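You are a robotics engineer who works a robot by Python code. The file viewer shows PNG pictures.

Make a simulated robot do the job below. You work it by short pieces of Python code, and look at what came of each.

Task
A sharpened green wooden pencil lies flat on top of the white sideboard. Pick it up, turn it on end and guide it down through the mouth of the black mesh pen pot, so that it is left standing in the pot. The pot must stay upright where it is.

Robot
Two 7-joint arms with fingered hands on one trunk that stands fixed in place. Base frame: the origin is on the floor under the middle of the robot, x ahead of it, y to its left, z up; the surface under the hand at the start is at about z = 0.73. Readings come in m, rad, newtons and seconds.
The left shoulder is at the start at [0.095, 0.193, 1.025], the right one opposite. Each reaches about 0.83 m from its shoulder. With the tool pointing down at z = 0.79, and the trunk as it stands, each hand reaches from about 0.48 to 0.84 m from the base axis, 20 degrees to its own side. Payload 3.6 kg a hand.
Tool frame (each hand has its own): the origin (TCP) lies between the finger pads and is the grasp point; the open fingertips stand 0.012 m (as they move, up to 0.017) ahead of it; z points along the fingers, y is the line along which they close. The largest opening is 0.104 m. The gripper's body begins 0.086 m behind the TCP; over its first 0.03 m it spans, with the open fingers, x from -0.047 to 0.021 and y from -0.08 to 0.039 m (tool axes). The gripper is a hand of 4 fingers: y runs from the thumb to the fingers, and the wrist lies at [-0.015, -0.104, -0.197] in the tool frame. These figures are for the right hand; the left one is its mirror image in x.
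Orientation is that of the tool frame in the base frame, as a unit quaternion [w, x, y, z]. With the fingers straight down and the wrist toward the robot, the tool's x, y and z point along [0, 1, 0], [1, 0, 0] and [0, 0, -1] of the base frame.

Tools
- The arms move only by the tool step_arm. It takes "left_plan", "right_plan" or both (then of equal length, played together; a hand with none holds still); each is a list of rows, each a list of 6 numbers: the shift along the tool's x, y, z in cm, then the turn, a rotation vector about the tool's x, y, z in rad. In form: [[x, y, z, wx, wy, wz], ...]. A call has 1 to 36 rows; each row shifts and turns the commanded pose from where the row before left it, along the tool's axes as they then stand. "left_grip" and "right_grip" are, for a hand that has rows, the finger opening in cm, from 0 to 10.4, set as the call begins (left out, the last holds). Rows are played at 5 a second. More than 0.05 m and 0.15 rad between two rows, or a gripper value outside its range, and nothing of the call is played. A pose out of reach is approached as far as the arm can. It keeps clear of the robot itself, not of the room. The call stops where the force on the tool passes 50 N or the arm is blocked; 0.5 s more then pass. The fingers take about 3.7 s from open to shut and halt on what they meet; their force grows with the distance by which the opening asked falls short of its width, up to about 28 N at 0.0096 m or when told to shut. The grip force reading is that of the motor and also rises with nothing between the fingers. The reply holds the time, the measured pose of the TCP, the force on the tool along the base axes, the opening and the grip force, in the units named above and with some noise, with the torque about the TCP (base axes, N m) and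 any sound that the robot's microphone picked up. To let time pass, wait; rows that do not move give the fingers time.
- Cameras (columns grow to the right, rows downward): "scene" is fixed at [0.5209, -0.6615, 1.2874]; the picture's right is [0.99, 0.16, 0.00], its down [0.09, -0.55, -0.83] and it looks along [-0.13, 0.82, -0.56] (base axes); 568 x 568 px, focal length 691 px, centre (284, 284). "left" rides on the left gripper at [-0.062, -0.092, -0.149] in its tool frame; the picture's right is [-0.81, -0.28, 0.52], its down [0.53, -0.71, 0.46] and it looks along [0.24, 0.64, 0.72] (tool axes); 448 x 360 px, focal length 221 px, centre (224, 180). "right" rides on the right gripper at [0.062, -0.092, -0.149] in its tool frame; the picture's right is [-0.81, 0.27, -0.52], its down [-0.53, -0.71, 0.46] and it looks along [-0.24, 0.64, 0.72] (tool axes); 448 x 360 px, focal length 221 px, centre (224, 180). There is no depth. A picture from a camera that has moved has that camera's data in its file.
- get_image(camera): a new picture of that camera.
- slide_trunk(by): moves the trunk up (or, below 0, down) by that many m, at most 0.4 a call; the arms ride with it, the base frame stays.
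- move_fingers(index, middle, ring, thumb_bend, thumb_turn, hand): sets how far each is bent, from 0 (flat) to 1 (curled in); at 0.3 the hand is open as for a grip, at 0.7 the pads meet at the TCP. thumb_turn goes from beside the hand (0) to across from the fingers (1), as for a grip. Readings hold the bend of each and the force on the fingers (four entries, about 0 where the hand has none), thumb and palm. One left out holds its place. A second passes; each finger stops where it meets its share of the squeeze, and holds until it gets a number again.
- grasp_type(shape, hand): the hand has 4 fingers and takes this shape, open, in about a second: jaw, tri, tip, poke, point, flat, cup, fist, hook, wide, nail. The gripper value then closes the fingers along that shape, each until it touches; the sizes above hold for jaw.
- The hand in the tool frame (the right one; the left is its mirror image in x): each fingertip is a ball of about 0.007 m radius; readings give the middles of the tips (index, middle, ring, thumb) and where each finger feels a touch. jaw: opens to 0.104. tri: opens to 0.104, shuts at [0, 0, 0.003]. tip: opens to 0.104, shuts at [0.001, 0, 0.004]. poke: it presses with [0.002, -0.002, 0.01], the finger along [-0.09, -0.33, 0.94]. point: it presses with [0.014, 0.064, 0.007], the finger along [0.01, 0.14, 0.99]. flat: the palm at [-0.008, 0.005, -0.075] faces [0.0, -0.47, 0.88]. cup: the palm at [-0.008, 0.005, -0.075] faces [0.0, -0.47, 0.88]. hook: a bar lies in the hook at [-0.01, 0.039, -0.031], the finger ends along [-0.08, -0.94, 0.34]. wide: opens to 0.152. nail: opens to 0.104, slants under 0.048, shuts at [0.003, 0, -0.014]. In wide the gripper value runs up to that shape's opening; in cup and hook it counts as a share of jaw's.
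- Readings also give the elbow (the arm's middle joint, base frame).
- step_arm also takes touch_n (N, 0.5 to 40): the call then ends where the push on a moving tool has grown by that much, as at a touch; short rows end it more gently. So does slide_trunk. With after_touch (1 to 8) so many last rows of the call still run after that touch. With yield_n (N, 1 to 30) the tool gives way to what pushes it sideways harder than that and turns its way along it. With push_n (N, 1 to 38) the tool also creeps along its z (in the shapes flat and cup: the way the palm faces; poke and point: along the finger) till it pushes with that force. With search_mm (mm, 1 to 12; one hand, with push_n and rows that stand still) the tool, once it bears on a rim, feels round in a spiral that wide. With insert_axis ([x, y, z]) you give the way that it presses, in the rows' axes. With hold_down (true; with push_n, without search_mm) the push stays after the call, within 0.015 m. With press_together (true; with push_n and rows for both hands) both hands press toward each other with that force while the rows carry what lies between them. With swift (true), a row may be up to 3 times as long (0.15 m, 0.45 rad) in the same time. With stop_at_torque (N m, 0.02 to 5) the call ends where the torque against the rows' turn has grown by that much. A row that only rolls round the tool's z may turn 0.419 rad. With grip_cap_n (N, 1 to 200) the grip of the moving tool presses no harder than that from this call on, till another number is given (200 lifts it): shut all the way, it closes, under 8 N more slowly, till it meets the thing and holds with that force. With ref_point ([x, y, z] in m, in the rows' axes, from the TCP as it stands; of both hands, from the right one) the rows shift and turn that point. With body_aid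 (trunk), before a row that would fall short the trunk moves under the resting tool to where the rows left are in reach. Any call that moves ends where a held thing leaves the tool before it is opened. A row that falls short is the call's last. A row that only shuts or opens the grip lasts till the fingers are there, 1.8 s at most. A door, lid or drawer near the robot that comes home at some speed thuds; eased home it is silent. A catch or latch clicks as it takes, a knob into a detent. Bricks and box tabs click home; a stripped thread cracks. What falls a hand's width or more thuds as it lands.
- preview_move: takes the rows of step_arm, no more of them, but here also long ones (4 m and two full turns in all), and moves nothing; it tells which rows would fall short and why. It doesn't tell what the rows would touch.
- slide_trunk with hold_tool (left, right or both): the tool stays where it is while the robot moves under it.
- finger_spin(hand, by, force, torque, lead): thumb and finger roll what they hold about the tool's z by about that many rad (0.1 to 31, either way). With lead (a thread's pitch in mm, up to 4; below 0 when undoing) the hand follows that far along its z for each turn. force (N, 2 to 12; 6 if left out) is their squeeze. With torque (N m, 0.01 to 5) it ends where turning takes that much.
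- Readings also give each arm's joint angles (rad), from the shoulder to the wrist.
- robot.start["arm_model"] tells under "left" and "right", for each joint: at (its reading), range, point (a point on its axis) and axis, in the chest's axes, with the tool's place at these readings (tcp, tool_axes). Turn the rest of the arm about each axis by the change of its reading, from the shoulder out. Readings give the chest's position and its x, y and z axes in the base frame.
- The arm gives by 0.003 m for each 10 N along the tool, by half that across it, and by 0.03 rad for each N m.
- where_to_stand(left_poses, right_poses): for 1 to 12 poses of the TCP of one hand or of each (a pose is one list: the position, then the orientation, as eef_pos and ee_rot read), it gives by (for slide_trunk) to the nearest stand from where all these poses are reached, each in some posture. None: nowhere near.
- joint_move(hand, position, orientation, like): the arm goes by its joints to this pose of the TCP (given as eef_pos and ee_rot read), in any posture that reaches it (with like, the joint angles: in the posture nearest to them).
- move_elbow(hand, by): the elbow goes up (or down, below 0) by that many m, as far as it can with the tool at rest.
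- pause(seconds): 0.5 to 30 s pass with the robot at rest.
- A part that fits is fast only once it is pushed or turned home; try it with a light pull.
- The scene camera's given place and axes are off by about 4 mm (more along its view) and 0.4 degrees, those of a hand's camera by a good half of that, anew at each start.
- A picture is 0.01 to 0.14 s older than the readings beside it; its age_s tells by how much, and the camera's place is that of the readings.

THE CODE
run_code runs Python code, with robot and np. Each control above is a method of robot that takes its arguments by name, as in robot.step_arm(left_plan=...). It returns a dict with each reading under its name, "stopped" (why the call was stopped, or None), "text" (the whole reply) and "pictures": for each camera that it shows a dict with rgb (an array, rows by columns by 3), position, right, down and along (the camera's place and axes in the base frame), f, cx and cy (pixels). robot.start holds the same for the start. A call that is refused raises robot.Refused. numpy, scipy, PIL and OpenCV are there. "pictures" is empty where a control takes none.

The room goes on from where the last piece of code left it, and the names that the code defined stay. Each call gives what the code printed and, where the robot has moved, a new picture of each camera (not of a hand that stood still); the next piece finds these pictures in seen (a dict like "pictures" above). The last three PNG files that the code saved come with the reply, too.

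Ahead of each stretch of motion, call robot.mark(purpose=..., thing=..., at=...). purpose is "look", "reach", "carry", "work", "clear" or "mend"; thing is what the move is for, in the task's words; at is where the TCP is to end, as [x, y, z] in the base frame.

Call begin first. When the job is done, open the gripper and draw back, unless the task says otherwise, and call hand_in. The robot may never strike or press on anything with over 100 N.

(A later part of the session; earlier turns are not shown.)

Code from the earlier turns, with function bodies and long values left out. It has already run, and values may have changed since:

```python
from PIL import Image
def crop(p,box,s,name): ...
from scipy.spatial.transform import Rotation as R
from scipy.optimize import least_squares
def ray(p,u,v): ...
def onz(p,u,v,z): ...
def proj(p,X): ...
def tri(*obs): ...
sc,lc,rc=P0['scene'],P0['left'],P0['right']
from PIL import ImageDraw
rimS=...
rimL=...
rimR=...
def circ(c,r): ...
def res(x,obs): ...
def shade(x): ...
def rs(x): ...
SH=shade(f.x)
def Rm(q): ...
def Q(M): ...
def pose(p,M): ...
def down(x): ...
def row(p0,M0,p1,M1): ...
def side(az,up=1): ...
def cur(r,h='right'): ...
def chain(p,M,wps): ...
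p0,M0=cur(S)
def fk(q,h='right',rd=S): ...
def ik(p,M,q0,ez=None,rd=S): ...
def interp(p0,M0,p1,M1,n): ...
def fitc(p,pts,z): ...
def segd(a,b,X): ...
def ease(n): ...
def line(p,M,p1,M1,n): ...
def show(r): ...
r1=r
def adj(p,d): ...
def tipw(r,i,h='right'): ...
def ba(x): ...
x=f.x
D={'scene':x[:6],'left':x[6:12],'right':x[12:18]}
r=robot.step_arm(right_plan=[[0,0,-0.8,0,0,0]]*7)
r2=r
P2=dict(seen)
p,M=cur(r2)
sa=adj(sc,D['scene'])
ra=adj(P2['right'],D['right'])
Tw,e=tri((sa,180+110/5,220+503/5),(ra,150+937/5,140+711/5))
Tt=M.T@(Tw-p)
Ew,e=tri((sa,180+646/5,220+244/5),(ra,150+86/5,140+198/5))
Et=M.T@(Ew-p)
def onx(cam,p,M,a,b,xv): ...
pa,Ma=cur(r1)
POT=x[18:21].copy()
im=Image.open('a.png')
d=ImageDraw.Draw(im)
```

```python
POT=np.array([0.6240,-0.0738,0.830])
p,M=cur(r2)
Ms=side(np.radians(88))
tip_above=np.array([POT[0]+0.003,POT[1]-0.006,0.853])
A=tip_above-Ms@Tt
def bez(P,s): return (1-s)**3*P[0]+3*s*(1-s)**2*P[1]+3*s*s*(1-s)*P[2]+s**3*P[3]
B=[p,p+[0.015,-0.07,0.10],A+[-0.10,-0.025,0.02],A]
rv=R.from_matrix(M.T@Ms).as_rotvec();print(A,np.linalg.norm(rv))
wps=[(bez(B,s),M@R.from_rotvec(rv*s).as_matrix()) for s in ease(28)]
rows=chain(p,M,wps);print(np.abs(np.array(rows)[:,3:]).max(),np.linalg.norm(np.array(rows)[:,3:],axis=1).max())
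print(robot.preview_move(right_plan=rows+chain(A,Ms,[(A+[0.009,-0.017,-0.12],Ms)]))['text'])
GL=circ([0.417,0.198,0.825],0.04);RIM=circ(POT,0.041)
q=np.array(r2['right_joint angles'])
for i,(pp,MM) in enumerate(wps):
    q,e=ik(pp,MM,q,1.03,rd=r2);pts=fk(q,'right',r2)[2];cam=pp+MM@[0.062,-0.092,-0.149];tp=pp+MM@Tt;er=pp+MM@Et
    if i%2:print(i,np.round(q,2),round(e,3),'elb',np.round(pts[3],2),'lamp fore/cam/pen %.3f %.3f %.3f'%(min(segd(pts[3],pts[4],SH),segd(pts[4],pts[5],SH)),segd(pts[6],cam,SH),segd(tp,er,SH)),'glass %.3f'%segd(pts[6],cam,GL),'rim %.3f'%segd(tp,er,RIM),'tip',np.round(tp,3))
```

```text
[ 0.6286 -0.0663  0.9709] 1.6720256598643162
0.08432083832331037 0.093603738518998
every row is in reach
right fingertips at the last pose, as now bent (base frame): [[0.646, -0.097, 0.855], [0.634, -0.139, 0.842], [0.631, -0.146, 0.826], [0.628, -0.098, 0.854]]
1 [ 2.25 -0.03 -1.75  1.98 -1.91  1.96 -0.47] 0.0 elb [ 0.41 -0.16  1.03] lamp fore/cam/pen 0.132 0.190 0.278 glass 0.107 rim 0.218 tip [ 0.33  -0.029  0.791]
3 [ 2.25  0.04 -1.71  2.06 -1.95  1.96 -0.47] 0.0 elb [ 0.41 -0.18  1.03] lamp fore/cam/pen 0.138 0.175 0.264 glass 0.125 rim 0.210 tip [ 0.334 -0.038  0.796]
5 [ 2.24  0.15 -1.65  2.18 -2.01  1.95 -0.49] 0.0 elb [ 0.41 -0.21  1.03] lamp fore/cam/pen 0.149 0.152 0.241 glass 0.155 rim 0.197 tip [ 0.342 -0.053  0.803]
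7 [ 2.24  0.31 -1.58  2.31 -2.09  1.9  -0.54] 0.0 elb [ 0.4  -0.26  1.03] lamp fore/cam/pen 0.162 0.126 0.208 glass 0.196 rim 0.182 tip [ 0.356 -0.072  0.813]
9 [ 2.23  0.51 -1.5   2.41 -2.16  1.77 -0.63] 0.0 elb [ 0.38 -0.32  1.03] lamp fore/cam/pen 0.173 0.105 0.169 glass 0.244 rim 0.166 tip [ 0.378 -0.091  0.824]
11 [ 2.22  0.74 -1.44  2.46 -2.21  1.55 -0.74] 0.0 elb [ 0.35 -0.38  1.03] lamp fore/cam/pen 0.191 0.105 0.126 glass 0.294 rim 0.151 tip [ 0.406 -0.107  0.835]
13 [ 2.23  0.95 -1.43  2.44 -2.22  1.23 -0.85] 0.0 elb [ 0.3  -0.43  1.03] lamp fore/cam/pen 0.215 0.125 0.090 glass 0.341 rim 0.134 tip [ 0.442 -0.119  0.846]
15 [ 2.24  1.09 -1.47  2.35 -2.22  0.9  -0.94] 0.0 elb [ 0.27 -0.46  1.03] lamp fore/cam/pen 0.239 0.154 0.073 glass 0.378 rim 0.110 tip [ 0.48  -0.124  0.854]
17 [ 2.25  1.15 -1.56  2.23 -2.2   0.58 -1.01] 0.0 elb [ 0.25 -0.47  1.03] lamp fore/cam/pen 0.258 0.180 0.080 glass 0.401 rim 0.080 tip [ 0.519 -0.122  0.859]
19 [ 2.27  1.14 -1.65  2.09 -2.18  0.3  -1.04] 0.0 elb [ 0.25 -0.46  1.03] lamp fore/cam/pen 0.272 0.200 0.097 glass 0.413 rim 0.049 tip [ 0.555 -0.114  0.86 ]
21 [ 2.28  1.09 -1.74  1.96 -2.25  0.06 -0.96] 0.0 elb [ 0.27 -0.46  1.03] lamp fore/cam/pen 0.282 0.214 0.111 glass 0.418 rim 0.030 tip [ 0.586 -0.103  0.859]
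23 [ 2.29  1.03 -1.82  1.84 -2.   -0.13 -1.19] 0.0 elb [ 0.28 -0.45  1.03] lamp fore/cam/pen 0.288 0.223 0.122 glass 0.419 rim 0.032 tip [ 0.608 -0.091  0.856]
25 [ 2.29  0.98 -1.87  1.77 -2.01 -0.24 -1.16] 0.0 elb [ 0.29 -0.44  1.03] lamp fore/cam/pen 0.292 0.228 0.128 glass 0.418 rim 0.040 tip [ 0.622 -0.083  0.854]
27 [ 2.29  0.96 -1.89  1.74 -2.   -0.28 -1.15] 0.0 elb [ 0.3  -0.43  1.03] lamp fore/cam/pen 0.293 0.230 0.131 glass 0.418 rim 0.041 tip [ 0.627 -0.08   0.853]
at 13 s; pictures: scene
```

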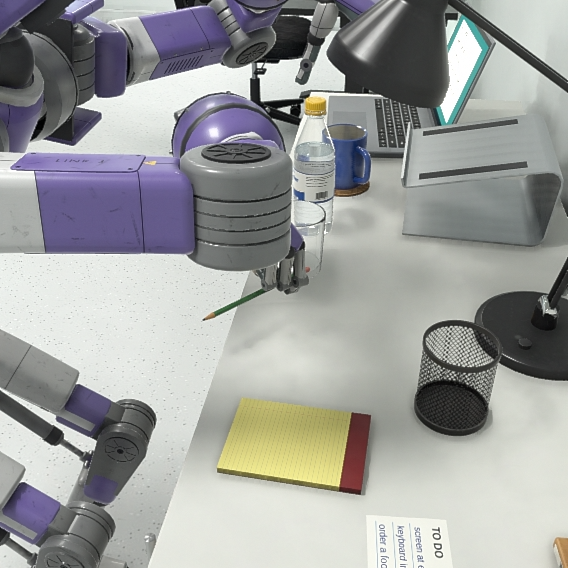

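```python
B=[p,p+[0.015,-0.085,0.095],A+[-0.10,-0.035,0.02],A]
wps=[(bez(B,s),M@R.from_rotvec(rv*s).as_matrix()) for s in ease(26)]
HP=np.array([[0.024,0.05,-0.07],[0.024,0.04,-0.03],[0.024,0.02,-0.12],[0.03,-0.03,-0.16],[0.07,-0.092,-0.149],Et])
cl=min(np.linalg.norm((pp+HP@MM.T)[:,None]-SH[None],axis=2).min() for pp,MM in wps);print('hand-lamp',cl)
rows=chain(p,M,wps)
pv=robot.preview_move(right_plan=rows);print(pv['text'])
if cl>0.05 and pv['text'].startswith('every row'):
    r=robot.step_arm(right_plan=rows);show(r)
    Image.fromarray(robot.get_image(camera='left')['pictures']['left']['rgb']).save('a.png')
```

```text
hand-lamp 0.08027642887473561
every row is in reach
right fingertips at the last pose, as now bent (base frame): [[0.638, -0.079, 0.975], [0.625, -0.122, 0.962], [0.623, -0.129, 0.946], [0.62, -0.081, 0.974]]
stopped None
time_s: 18.9
left_eef_pos: [0.4753, 0.2248, 1.0081]
right_eef_pos: [0.6293, -0.0652, 0.9713]
right_ee_rot: [-0.491, 0.511, 0.49, 0.507]
right_contact_force: [-0.6, 0.1, -0.1]
right_wrist_torque: [-0.02, -0.01, -0.01]
right_opening: 0.0031
right_grasp_force: 5.6
right_shape: nail
right_bend: [0.75, 0.99, 1.0, 0.5, 1.0]
right_finger forces: [3.8, 0.0, 0.0, 0.1, 3.6, 0.0]
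right_fingertips: [[0.004, 0.0071, -0.0139], [-0.0091, -0.0035, -0.0569], [-0.0253, -0.0056, -0.0634], [0.0028, -0.0102, -0.016]]
right_touch: [[0.0024, 0.002, -0.0105], -, -, [0.0025, -0.0055, -0.0131]]
right_joint angles: [2.285, 0.956, -1.885, 1.733, -2.014, -0.279, -1.138]
right_elbow: [0.2962, -0.4313, 1.0327]
right joints allow a turn about the tool's z of: [0.524, -1.92]
trunk travel left (down, up): [-0.252, 0.284]
chest position: [0.0785, -0.0004, 1.0359]
chest axes: [[0.8021, 0.0, -0.5972], [0.0, 1.0, 0.0], [0.5972, 0.0, 0.8021]]
at 19 s; pictures: scene, right, a.png
```

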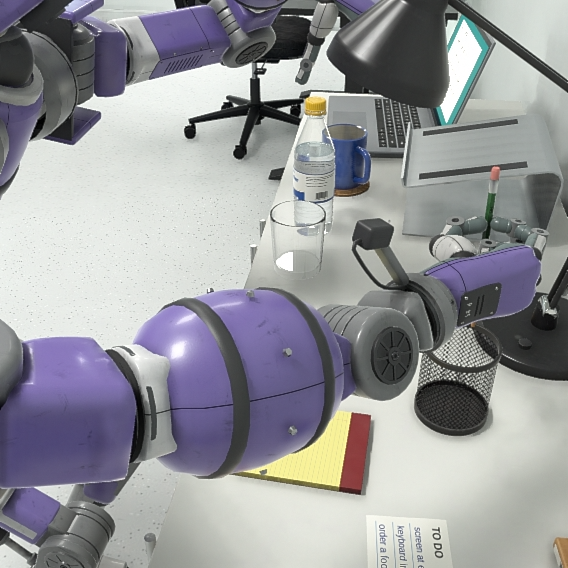

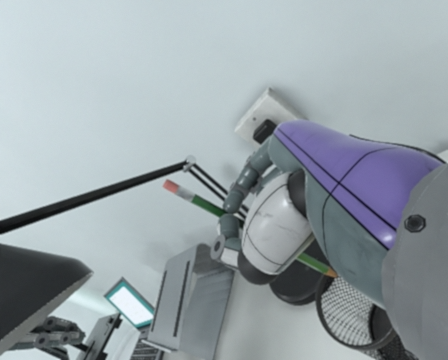

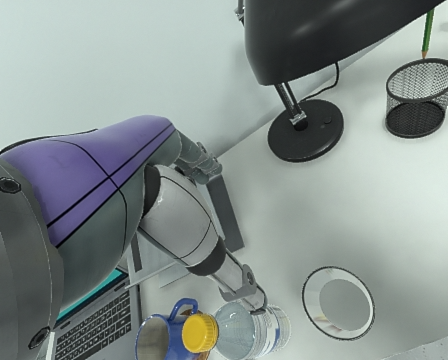

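```python
r3=r;P3={c:robot.get_image(camera=c)['pictures'][c] for c in('scene','left','right')}
p,M=cur(r3)
def over(P,c,box,s,name,p,M):
    crop(P[c],box,s,name);im=Image.open(name);d=ImageDraw.Draw(im);ca=adj(P[c],D[c])
    d.line([tuple(v) for v in (proj(ca,circ(POT,0.04))-box[:2])*s],fill='red')
    for X in(p+M@Tt,p+M@Et):
        a,b=(proj(ca,X)-box[:2])*s;d.ellipse([a-5,b-5,a+5,b+5],outline='cyan')
    im.save(name)
over(P3,'right',(150,160,400,360),4,'a.png',p,M)
over(P3,'left',(368,10,448,150),7,'b.png',p,M)
over(P3,'scene',(400,150,560,390),4,'c.png',p,M)
```

```text
at 19 s; pictures: a.png, b.png, c.png
```

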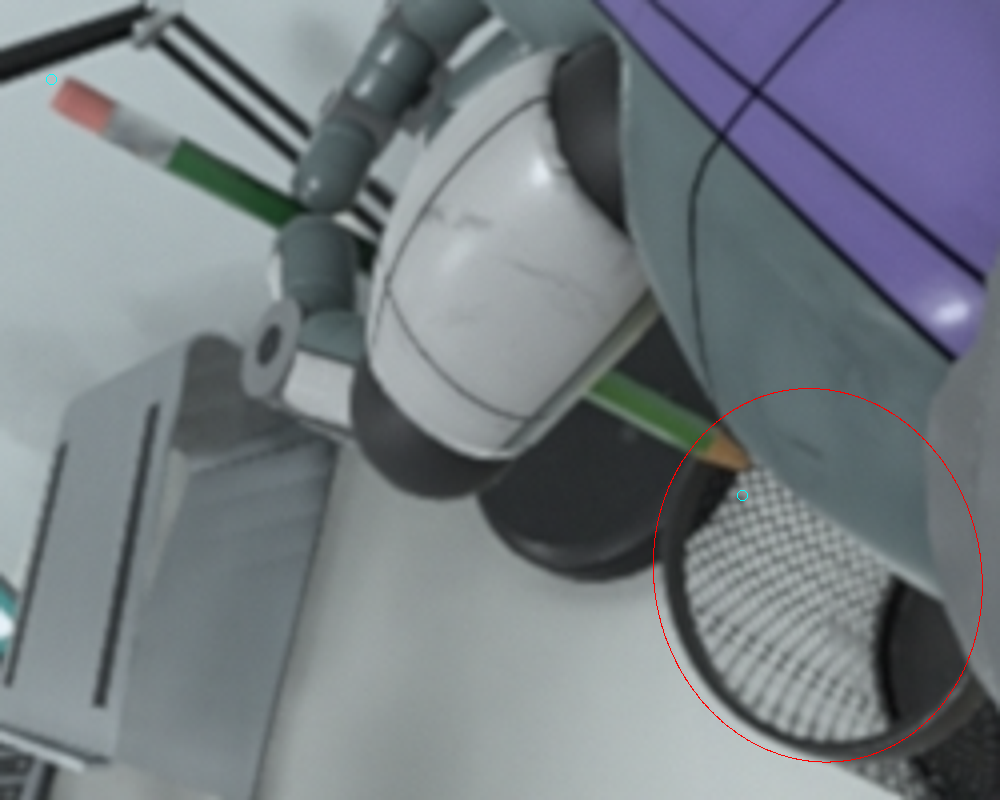

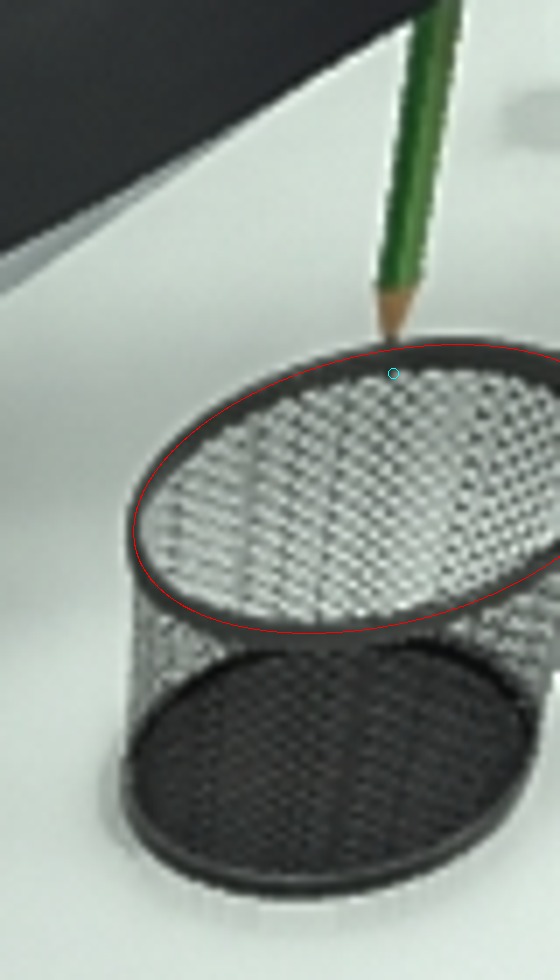

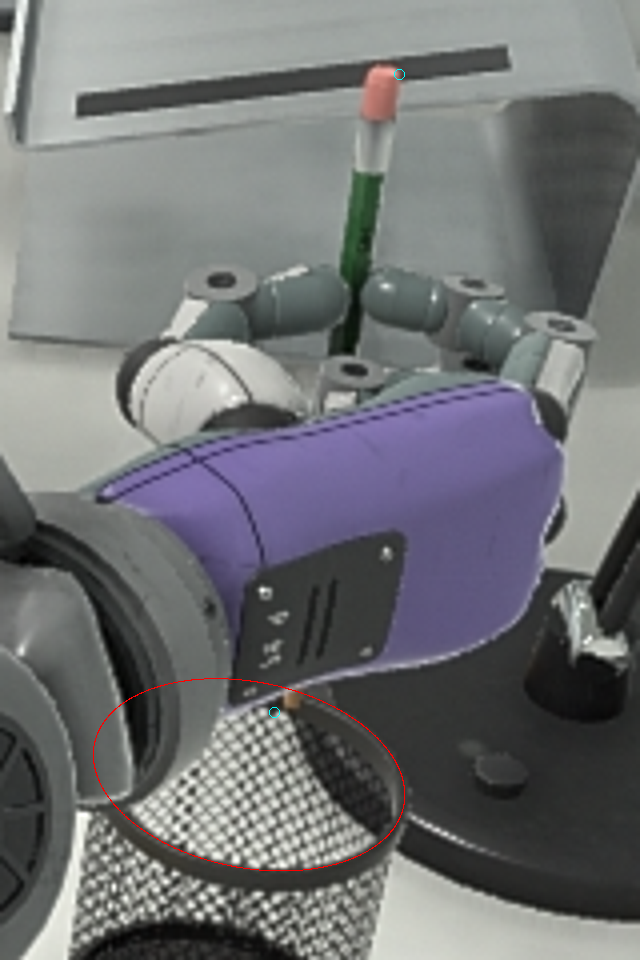

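```python
sa=adj(P3['scene'],D['scene']);la=adj(P3['left'],D['left']);ra=adj(P3['right'],D['right'])
Tw,e=tri((sa,400+289/4,150+719/4),(la,368+388/7,10+356/7),(ra,150+756/4,160+469/4));Tt=M.T@(Tw-p);print('tip',Tw,Tt,e)
Ew,e=tri((sa,400+383/4,150+74/4),(ra,150+59/4,160+91/4));Et=M.T@(Ew-p);print('eraser',Ew,Et,e,np.linalg.norm(Ew-Tw))
near=[(150+a/4,160+b/4) for a,b in[(680,470),(664,520),(664,580),(685,660),(730,720),(790,754),(850,760),(910,740),(955,700)]]
for z in(0.826,0.828,0.830,0.832):print(z,fitc(ra,near,z),fitc(sa,rimS,z),fitc(la,rimL,z),fitc(adj(rc,D['right']),rimR,z))
for nm,(a,b),xs in(('midDIP',(353,370),(-0.002,-0.004)),('midPIP',(478,364),(-0.002,-0.004))):
    print(nm,[onx(sa,p,M,400+a/4,150+b/4,xv) for xv in xs])
```

```text
tip [ 0.6315 -0.0822  0.8537] [-0.1177  0.0034 -0.0165] [array([1. , 0.6]), array([ 0.4, -0.2]), array([-0.8,  0.9])]
eraser [ 0.6258 -0.0766  1.0288] [ 0.0574 -0.0033 -0.0117] [array([0.7, 1.3]), array([-1.8,  0.3])] 0.1753115809163008
0.826 (array([ 0.6265, -0.0737]), np.float64(0.041), np.float64(0.00041)) (array([ 0.625 , -0.0699]), np.float64(0.0399), np.float64(0.00049)) (array([ 0.6284, -0.0772]), np.float64(0.0405), np.float64(0.00048)) (array([ 0.6265, -0.0714]), np.float64(0.0397), np.float64(0.00084))
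0.828 (array([ 0.6256, -0.075 ]), np.float64(0.0406), np.float64(0.00041)) (array([ 0.6246, -0.0724]), np.float64(0.0397), np.float64(0.00049)) (array([ 0.6269, -0.0758]), np.float64(0.0403), np.float64(0.00048)) (array([ 0.6249, -0.072 ]), np.float64(0.0394), np.float64(0.00083))
0.83 (array([ 0.6247, -0.0763]), np.float64(0.0402), np.float64(0.0004)) (array([ 0.6241, -0.075 ]), np.float64(0.0395), np.float64(0.00049)) (array([ 0.6254, -0.0743]), np.float64(0.04), np.float64(0.00047)) (array([ 0.6233, -0.0727]), np.float64(0.0391), np.float64(0.00082))
0.832 (array([ 0.6238, -0.0776]), np.float64(0.0398), np.float64(0.0004)) (array([ 0.6237, -0.0775]), np.float64(0.0394), np.float64(0.00049)) (array([ 0.6239, -0.0729]), np.float64(0.0398), np.float64(0.00047)) (array([ 0.6217, -0.0733]), np.float64(0.0388), np.float64(0.00082))
midDIP [array([-0.002 , -0.002 , -0.0379]), array([-0.004 , -0.0014, -0.0343])]
midPIP [array([-0.002 ,  0.0261, -0.0296]), array([-0.004 ,  0.0268, -0.026 ])]
at 19 s; pictures: none, as the robot has not moved
```

```python
POT=np.array([0.6252,-0.0747,0.830]);p,M=cur(r3)
def cyl(c,rad,h):
    a=np.linspace(0,2*np.pi,24,endpoint=False)
    return np.vstack([np.c_[np.full(24,c[0]+s),c[1]+rad*np.cos(a),c[2]+rad*np.sin(a)] for s in(-h,0,h)])
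parts={'rPIP':cyl((-0.028,0.021,-0.035),0.008,0.009),'rmid':cyl((-0.027,0.009,-0.0375),0.007,0.007),'rDIP':cyl((-0.026,-0.003,-0.040),0.007,0.008),
'mPIP':cyl((-0.011,0.027,-0.030),0.008,0.009),'mmid':cyl((-0.0105,0.012,-0.0315),0.007,0.007),'mDIP':cyl((-0.010,-0.002,-0.033),0.007,0.008),'palm':cyl((-0.03,0.025,-0.07),0.015,0.017),'thumb':cyl((0.002,-0.035,-0.015),0.008,0.009),'thenar':cyl((-0.003,-0.035,-0.045),0.015,0.015)}
def walld(X):
    rr=np.abs(np.linalg.norm(X[:,:2]-POT[:2],axis=1)-0.0398);dz=np.maximum(X[:,2]-POT[2]+0.001,0);return np.hypot(rr,dz).min()-0.0015
def clear(pp,MM):
    o={k:round(walld(pp+v@MM.T)*1000,1) for k,v in parts.items()}
    o['pencil']=round((walld(pp+np.linspace(Tt,Et,60)@MM.T)-0.004)*1000,1);return {k:float(v) for k,v in o.items()}
ld=np.array([0,0.8,-0.6]);Mf=M@R.from_rotvec(np.cross([1,0,0],ld)*np.radians(8)).as_matrix()
dv=Mf@(Et-Tt);dv/=np.linalg.norm(dv);print('lean',np.degrees(np.arccos(dv[2])))
off=M@[0,0.012,-0.0245];rimpt=np.array([POT[0]+off[0],POT[1]+off[1],POT[2]])
def fin(ztip): return rimpt-dv*(POT[2]-ztip)/dv[2]-Mf@Tt
for zt in(0.76,0.75,0.74,0.735,0.731):print(zt,fin(zt),clear(fin(zt),Mf))
print('tip',fin(0.733)+Mf@Tt,'wrist',fin(0.733)+Mf@[-0.015,-0.104,-0.197])
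wps=line(p,M,fin(0.748),Mf,12)
print([min(clear(*w).values()) for w in wps])
rows=chain(p,M,wps);print(robot.preview_move(right_plan=rows+chain(fin(0.748),Mf,[(fin(0.73),Mf)]))['text'])
```

```text
lean 5.413882151944622
0.76 [ 0.6416 -0.0891  0.8782] {'rPIP': 10.6, 'rmid': 12.3, 'rDIP': 12.8, 'mPIP': 25.8, 'mmid': 27.6, 'mDIP': 27.6, 'palm': 31.3, 'thumb': 42.7, 'thenar': 30.9, 'pencil': 7.1}
0.75 [ 0.6408 -0.0885  0.8682] {'rPIP': 6.4, 'rmid': 4.5, 'rDIP': 4.1, 'mPIP': 16.6, 'mmid': 17.6, 'mDIP': 17.6, 'palm': 30.5, 'thumb': 32.7, 'thenar': 21.3, 'pencil': 7.1}
0.74 [ 0.64   -0.088   0.8582] {'rPIP': 5.5, 'rmid': 3.2, 'rDIP': 2.3, 'mPIP': 9.0, 'mmid': 7.7, 'mDIP': 7.6, 'palm': 29.7, 'thumb': 22.7, 'thenar': 11.8, 'pencil': 7.1}
0.735 [ 0.6397 -0.0877  0.8532] {'rPIP': 5.0, 'rmid': 2.8, 'rDIP': 2.0, 'mPIP': 7.3, 'mmid': 3.0, 'mDIP': 2.6, 'palm': 29.3, 'thumb': 17.7, 'thenar': 7.5, 'pencil': 7.1}
0.731 [ 0.6393 -0.0875  0.8492] {'rPIP': 4.7, 'rmid': 2.5, 'rDIP': 1.7, 'mPIP': 6.9, 'mmid': 0.4, 'mDIP': -1.2, 'palm': 29.0, 'thumb': 13.8, 'thenar': 4.8, 'pencil': 7.1}
tip [ 0.6289 -0.0942  0.733 ] wrist [ 0.5263 -0.2791  0.8326]
[32.1, 28.7, 24.5, 22.1, 20.7, 18.8, 16.4, 13.7, 11.2, 5.8, 3.6, 3.1]
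every row is in reach
right fingertips at the last pose, as now bent (base frame): [[0.647, -0.102, 0.85], [0.634, -0.143, 0.834], [0.63, -0.148, 0.818], [0.63, -0.103, 0.851]]
at 19 s; pictures: scene
```

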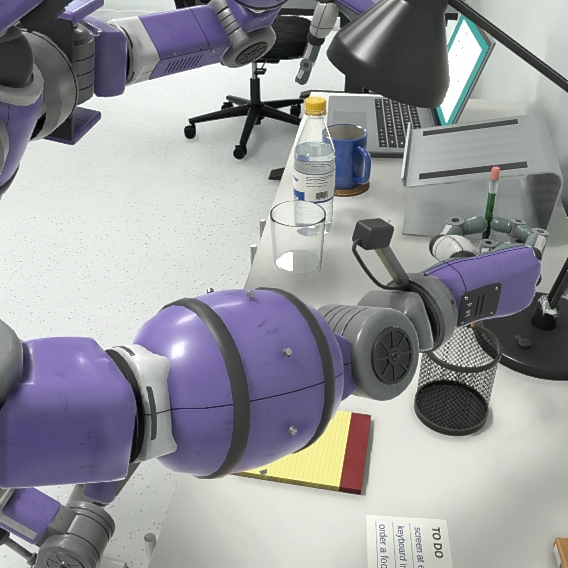

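```python
off=M@[0,0.009,-0.0275];rimpt=np.array([POT[0]+off[0],POT[1]+off[1],POT[2]])
for zt in(0.754,0.74,0.735):print(zt,fin(zt),clear(fin(zt),Mf))
wps=line(p,M,fin(0.754),Mf,11);print([min(clear(*w).values()) for w in wps])
robot.mark(purpose='carry',thing='green pencil into the black mesh pen pot',at=[float(v) for v in fin(0.736)])
r=robot.step_arm(right_plan=chain(p,M,wps));show(r)
r4=r;P4={c:robot.get_image(camera=c)['pictures'][c] for c in('scene','left','right')}
p,M=cur(r4)
over(P4,'right',(150,140,400,360),4,'a.png',p,M)
over(P4,'left',(368,10,448,150),7,'b.png',p,M)
over(P4,'scene',(380,260,560,460),5,'c.png',p,M)
```

```text
0.754 [ 0.638  -0.0916  0.8722] {'rPIP': 7.8, 'rmid': 8.3, 'rDIP': 8.8, 'mPIP': 20.3, 'mmid': 21.8, 'mDIP': 21.9, 'palm': 32.4, 'thumb': 36.5, 'thenar': 26.4, 'pencil': 5.5}
0.74 [ 0.6369 -0.0909  0.8582] {'rPIP': 6.3, 'rmid': 4.9, 'rDIP': 4.9, 'mPIP': 9.2, 'mmid': 8.1, 'mDIP': 8.0, 'palm': 31.3, 'thumb': 22.5, 'thenar': 13.9, 'pencil': 5.5}
0.735 [ 0.6365 -0.0906  0.8532] {'rPIP': 5.9, 'rmid': 4.5, 'rDIP': 4.6, 'mPIP': 7.5, 'mmid': 3.7, 'mDIP': 3.1, 'palm': 30.9, 'thumb': 17.5, 'thenar': 10.3, 'pencil': 5.4}
[31.9, 28.1, 23.5, 21.1, 19.0, 16.4, 13.3, 10.3, 7.7, 6.0, 5.5]
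stopped None
time_s: 21.5
left_eef_pos: [0.4753, 0.2248, 1.008]
right_eef_pos: [0.6385, -0.0909, 0.8712]
right_ee_rot: [0.542, -0.514, -0.44, -0.499]
right_contact_force: [-0.7, -0.5, 0.7]
right_wrist_torque: [0.01, -0.02, -0.01]
right_opening: 0.0033
right_grasp_force: 4.7
right_shape: nail
right_bend: [0.75, 0.99, 1.0, 0.5, 1.0]
right_finger forces: [4.2, 0.0, 0.1, 0.0, 4.5, 0.0]
right_fingertips: [[0.004, 0.0071, -0.0139], [-0.0091, -0.0035, -0.0569], [-0.0253, -0.0056, -0.0634], [0.003, -0.0103, -0.015]]
right_touch: [[0.0004, 0.0022, -0.0084], -, -, [0.0021, -0.0046, -0.0103]]
right_joint angles: [2.093, 0.894, -1.962, 1.538, -2.08, -0.525, -1.037]
right_elbow: [0.307, -0.4211, 0.9905]
right joints allow a turn about the tool's z of: [2.094, -1.396]
trunk travel left (down, up): [-0.252, 0.284]
chest position: [0.0784, -0.0004, 1.0359]
chest axes: [[0.8021, 0.0, -0.5972], [0.0, 1.0, 0.0], [0.5972, 0.0, 0.8021]]
at 22 s; pictures: scene, right, a.png, b.png, c.png
```

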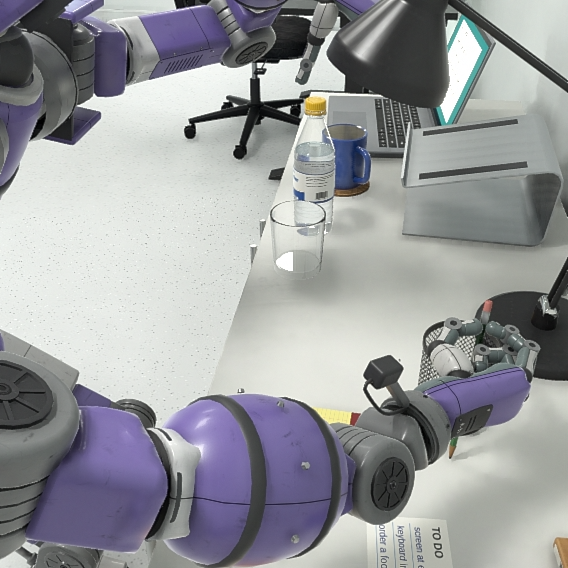

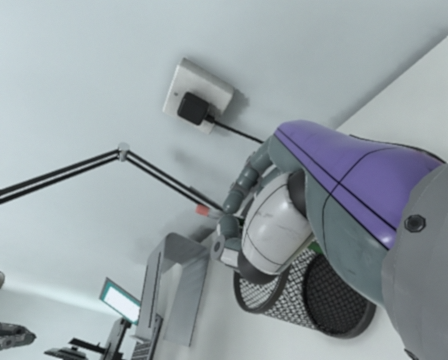

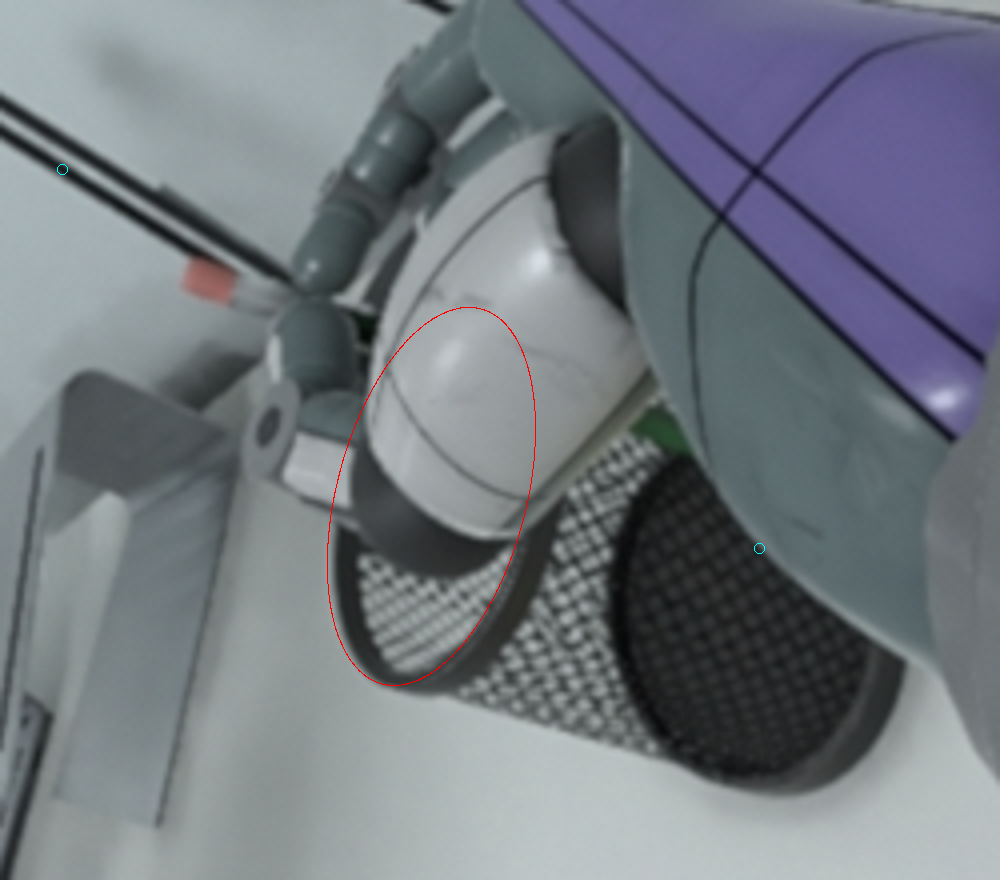

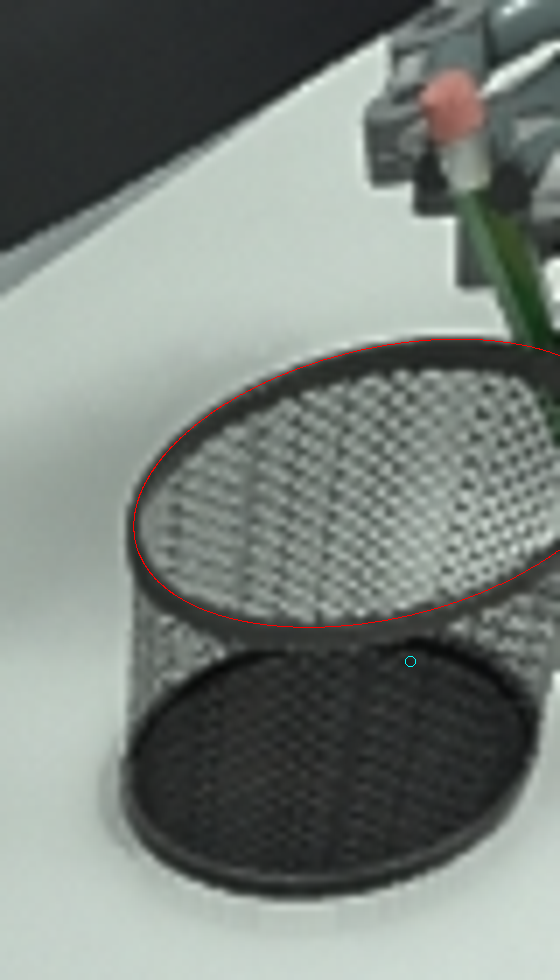

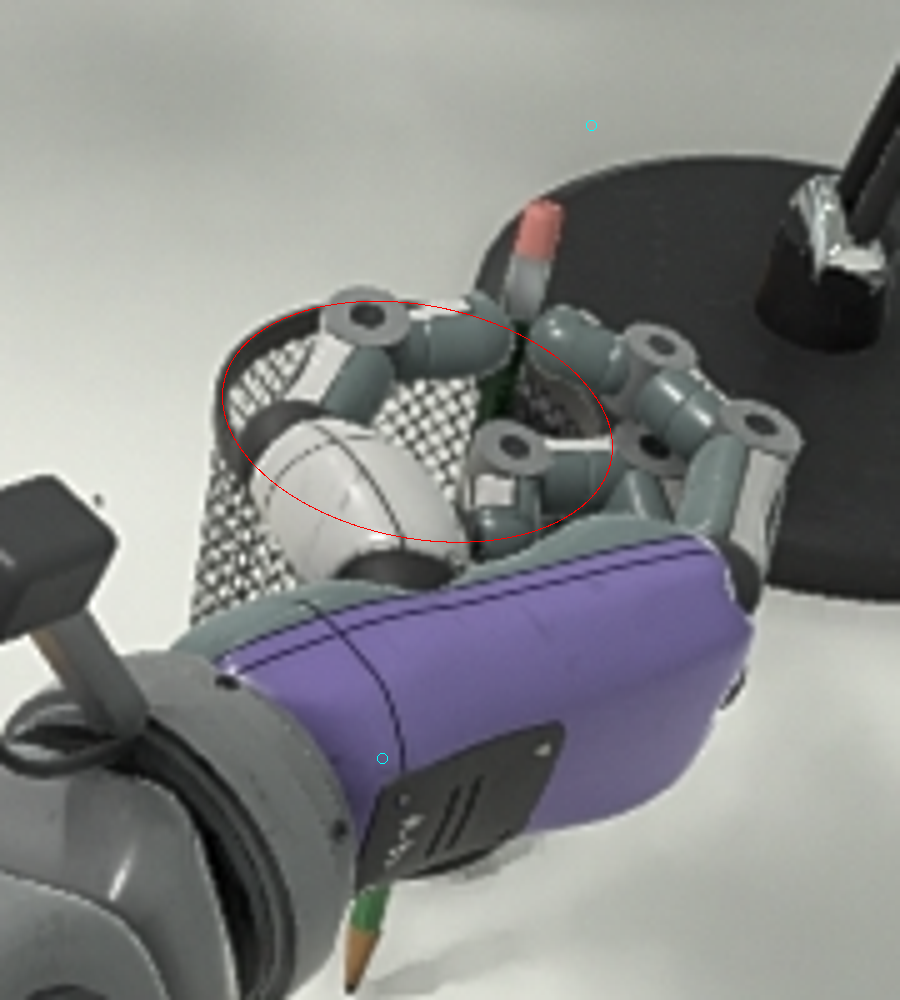

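```python
sa=adj(P4['scene'],D['scene']);la=adj(P4['left'],D['left']);ra=adj(P4['right'],D['right'])
Ew,e=tri((sa,380+542/5,260+208/5),(la,368+452/7,10+97/7),(ra,150+187/4,140+275/4));print('eraser',Ew,M.T@(Ew-p),e)
o,d=ray(sa,380+350/5,260+995/5)
b=d@(o-Ew);c=(o-Ew)@(o-Ew)-0.175**2
for t_ in(-b-np.sqrt(b*b-c),-b+np.sqrt(b*b-c)):
    Tw=o+d*t_;X=np.linspace(Ew,Tw,15);print('tip',Tw,M.T@(Tw-p),'wall',walld(np.linspace(Ew,Tw,100)))
    print(np.c_[X,np.linalg.norm(X[:,:2]-POT[:2],axis=1),(X-p)@M,(proj(la,X)-[368,10])*7,(proj(ra,X)-[150,140])*4].round(3))
P5={c:robot.get_image(camera=c) for c in('scene','left','right')}
print(P5['scene']['text'])
P5={c:P5[c]['pictures'][c] for c in P5}
crop(P5['scene'],(400,280,560,480),5,'a.png')
crop(P5['left'],(368,0,448,150),7,'b.png')
crop(P5['right'],(180,170,390,350),5,'c.png')
```

```text
eraser [ 0.6389 -0.0936  0.8978] [ 0.0266 -0.0026 -0.0004] [array([0.5, 0.6]), array([0. , 0.1]), array([-0.9,  0.4])]
tip [ 0.6001 -0.258   0.8521] [-0.0085 -0.0315 -0.1694] wall 0.05924964204498736
[[   0.639   -0.094    0.898    0.023    0.027   -0.003   -0.     452.151
    97.635  183.526  276.681]
 [   0.636   -0.105    0.895    0.033    0.024   -0.005   -0.012  528.797
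    73.489  219.019  268.816]
 [   0.633   -0.117    0.891    0.043    0.022   -0.007   -0.025  606.69
    48.951  258.874  259.985]
 [   0.631   -0.129    0.888    0.054    0.019   -0.009   -0.037  685.859
    24.01   303.95   249.996]
 [   0.628   -0.141    0.885    0.066    0.017   -0.011   -0.049  766.336
    -1.343  355.342  238.608]
 [   0.625   -0.152    0.881    0.078    0.014   -0.013   -0.061  848.154
   -27.118  414.481  225.504]
 [   0.622   -0.164    0.878    0.089    0.012   -0.015   -0.073  931.346
   -53.326  483.258  210.264]
 [   0.62    -0.176    0.875    0.101    0.009   -0.017   -0.085 1015.948
   -79.978  564.239  192.32 ]
 [   0.617   -0.188    0.872    0.113    0.007   -0.019   -0.097 1101.995
  -107.086  660.99   170.881]
 [   0.614   -0.199    0.868    0.125    0.004   -0.021   -0.109 1189.526
  -134.661  778.614  144.817]
 [   0.611   -0.211    0.865    0.137    0.001   -0.023   -0.121 1278.578
  -162.715  924.681  112.451]
 [   0.608   -0.223    0.862    0.149   -0.001   -0.025   -0.133 1369.192
  -191.261 1110.928   71.181]
 [   0.606   -0.234    0.859    0.161   -0.004   -0.027   -0.145 1461.41
  -220.313 1356.577   16.748]
 [   0.603   -0.246    0.855    0.173   -0.006   -0.029   -0.157 1555.273
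  -249.882 1695.44   -58.34 ]
 [   0.6     -0.258    0.852    0.185   -0.009   -0.032   -0.169 1650.827
  -279.985 2192.997 -168.592]]
tip [ 0.6212 -0.1466  0.732 ] [-0.1348  0.0007 -0.0679] wall 4.4445888754537574e-05
[[   0.639   -0.094    0.898    0.023    0.027   -0.003   -0.     452.151
    97.635  183.526  276.681]
 [   0.638   -0.097    0.886    0.026    0.015   -0.002   -0.005  468.447
   145.289  244.416  296.437]
 [   0.636   -0.101    0.874    0.029    0.004   -0.002   -0.01   484.003
   190.775  305.659  316.308]
 [   0.635   -0.105    0.862    0.032   -0.008   -0.002   -0.015  498.866
   234.237  367.256  336.294]
 [   0.634   -0.109    0.85     0.035   -0.019   -0.002   -0.02   513.083
   275.808  429.211  356.396]
 [   0.633   -0.113    0.839    0.039   -0.031   -0.001   -0.025  526.694
   315.608  491.527  376.615]
 [   0.631   -0.116    0.827    0.042   -0.043   -0.001   -0.029  539.737
   353.749  554.208  396.952]
 [   0.63    -0.12     0.815    0.046   -0.054   -0.001   -0.034  552.248
   390.332  617.256  417.409]
 [   0.629   -0.124    0.803    0.049   -0.066   -0.001   -0.039  564.258
   425.45   680.675  437.986]
 [   0.628   -0.128    0.791    0.053   -0.077   -0.      -0.044  575.796
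   459.19   744.468  458.684]
 [   0.626   -0.131    0.779    0.057   -0.089   -0.      -0.049  586.891
   491.632  808.638  479.504]
 [   0.625   -0.135    0.768    0.061   -0.1      0.      -0.053  597.566
   522.848  873.189  500.449]
 [   0.624   -0.139    0.756    0.064   -0.112    0.      -0.058  607.846
   552.907  938.124  521.517]
 [   0.623   -0.143    0.744    0.068   -0.123    0.      -0.063  617.752
   581.873 1003.446  542.712]
 [   0.621   -0.147    0.732    0.072   -0.135    0.001   -0.068  627.303
   609.803 1069.16   564.033]]
taken
at 22 s; pictures: a.png, b.png, c.png
```

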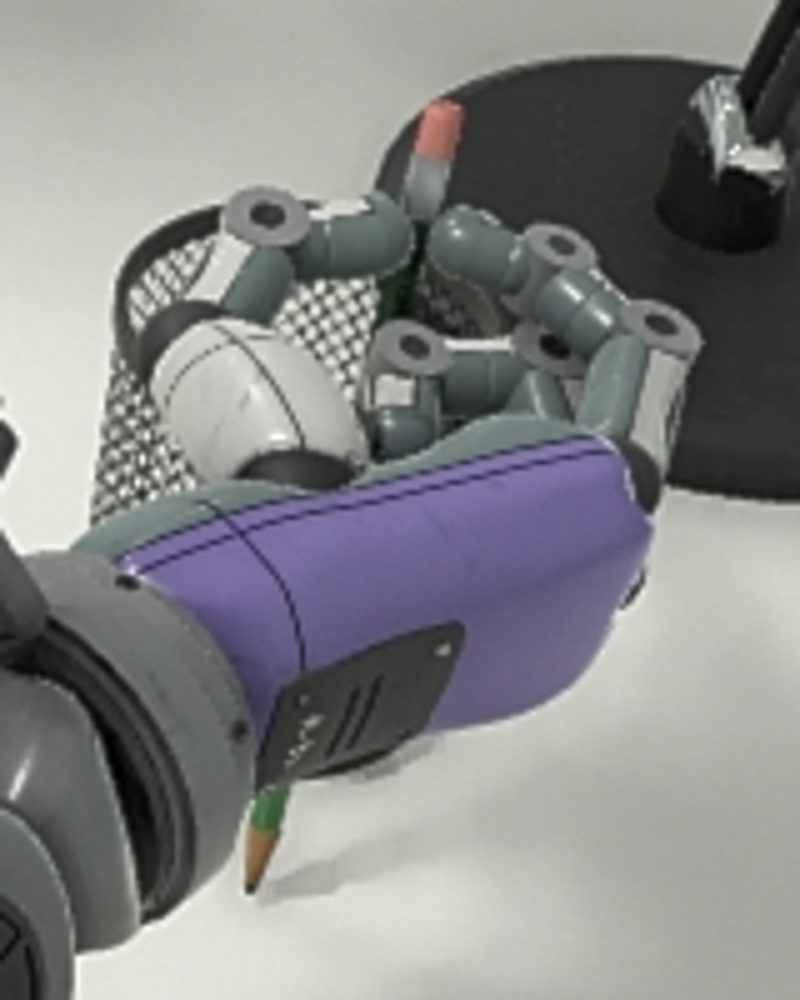

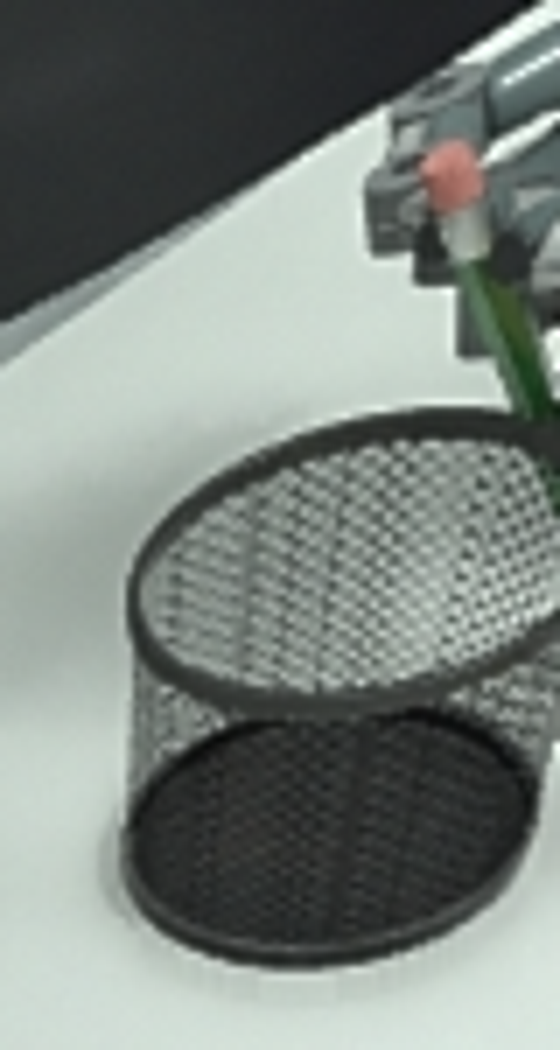

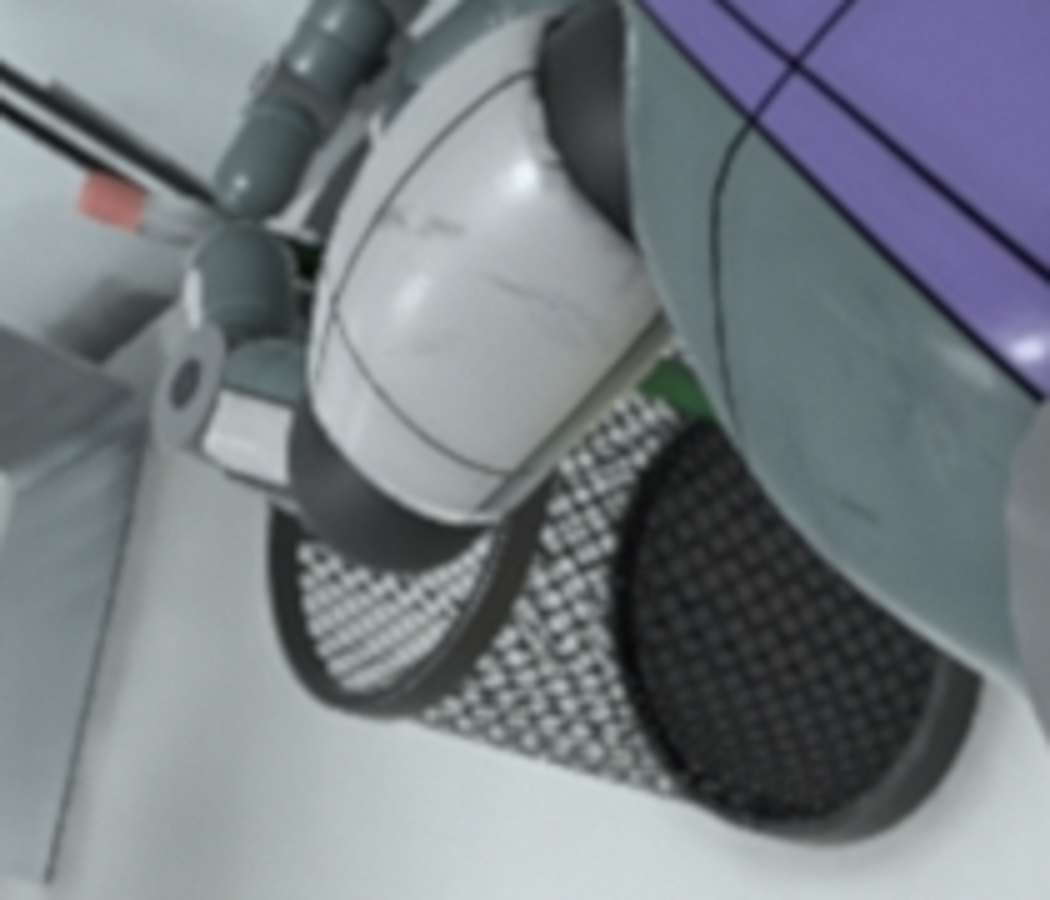

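```python
def avg(c,n=6):
    ps=[robot.get_image(camera=c)['pictures'][c] for _ in range(n)];q=dict(ps[-1]);q['rgb']=np.mean([x_['rgb'] for x_ in ps],0)
    for k in('position','right','down','along'):q[k]=np.mean([x_[k] for x_ in ps],0)
    return q
P5={c:avg(c) for c in('scene','left','right')}
sa=adj(P5['scene'],D['scene']);la=adj(P5['left'],D['left']);ra=adj(P5['right'],D['right'])
def fitpen(Eobs,Tobs,Lobs,E0,T0):
    def f(v):
        E_,T_=v[:3],v[3:];o=[]
        for c,a,b in Eobs:o+=list((proj(c,E_)-[a,b])/0.8)
        for c,a,b in Tobs:o+=list((proj(c,T_)-[a,b])/0.8)
        for c,a,b in Lobs:
            e,t=proj(c,E_),proj(c,T_);d=(t-e)/np.linalg.norm(t-e);o.append((d[0]*(b-e[1])-d[1]*(a-e[0]))/0.6)
        o.append((np.linalg.norm(E_-T_)-0.1753)/0.0005);return o
    s=least_squares(f,np.r_[E0,T0]);return s.x[:3],s.x[3:],np.round(s.fun,1)
Ew,Tw,e=fitpen([(sa,380+543/5,260+209/5),(la,368+451/7,10+97/7),(ra,150+190/4,140+275/4)],[(sa,380+350/5,260+995/5)],
 [(la,368+535/7,405/7),(la,368+503/7,330/7),(ra,180+672/5,170+385/5),(sa,400+270/5,280+810/5),(sa,400+397/5,280+300/5)],Ew,Tw)
p,M=cur(r4);dv=(Ew-Tw)/np.linalg.norm(Ew-Tw)
print(Ew,Tw,e,'axis-wall',walld(np.linspace(Ew,Tw,300)))
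mid=(np.array(r4['right_fingertips'][0])+np.array(r4['right_fingertips'][3]))/2
w=p+M@mid;foot=Ew+dv*((w-Ew)@dv);print('axis from pinch middle (tool)',M.T@(foot-w),'from eraser',np.linalg.norm(foot-Ew),M.T@dv)
crop(P5['scene'],(440,290,540,380),10,'a.png');crop(P5['right'],(185,180,265,260),12,'b.png');crop(P5['left'],(398,0,448,90),12,'c.png')
```

```text
[ 0.6392 -0.0936  0.8974] [ 0.6211 -0.1468  0.7315] [ 0.7  1.  -0.   0.3 -1.3  0.3 -0.1  0.5 -0.6  0.8 -0.8  0.4  0.7 -0.3] axis-wall 4.0157008544399646e-05
axis from pinch middle (tool) [-0.0016 -0.0003  0.0038] from eraser 0.026409157987499238 [ 0.9223 -0.0171  0.3862]
at 22 s; pictures: a.png, b.png, c.png
```

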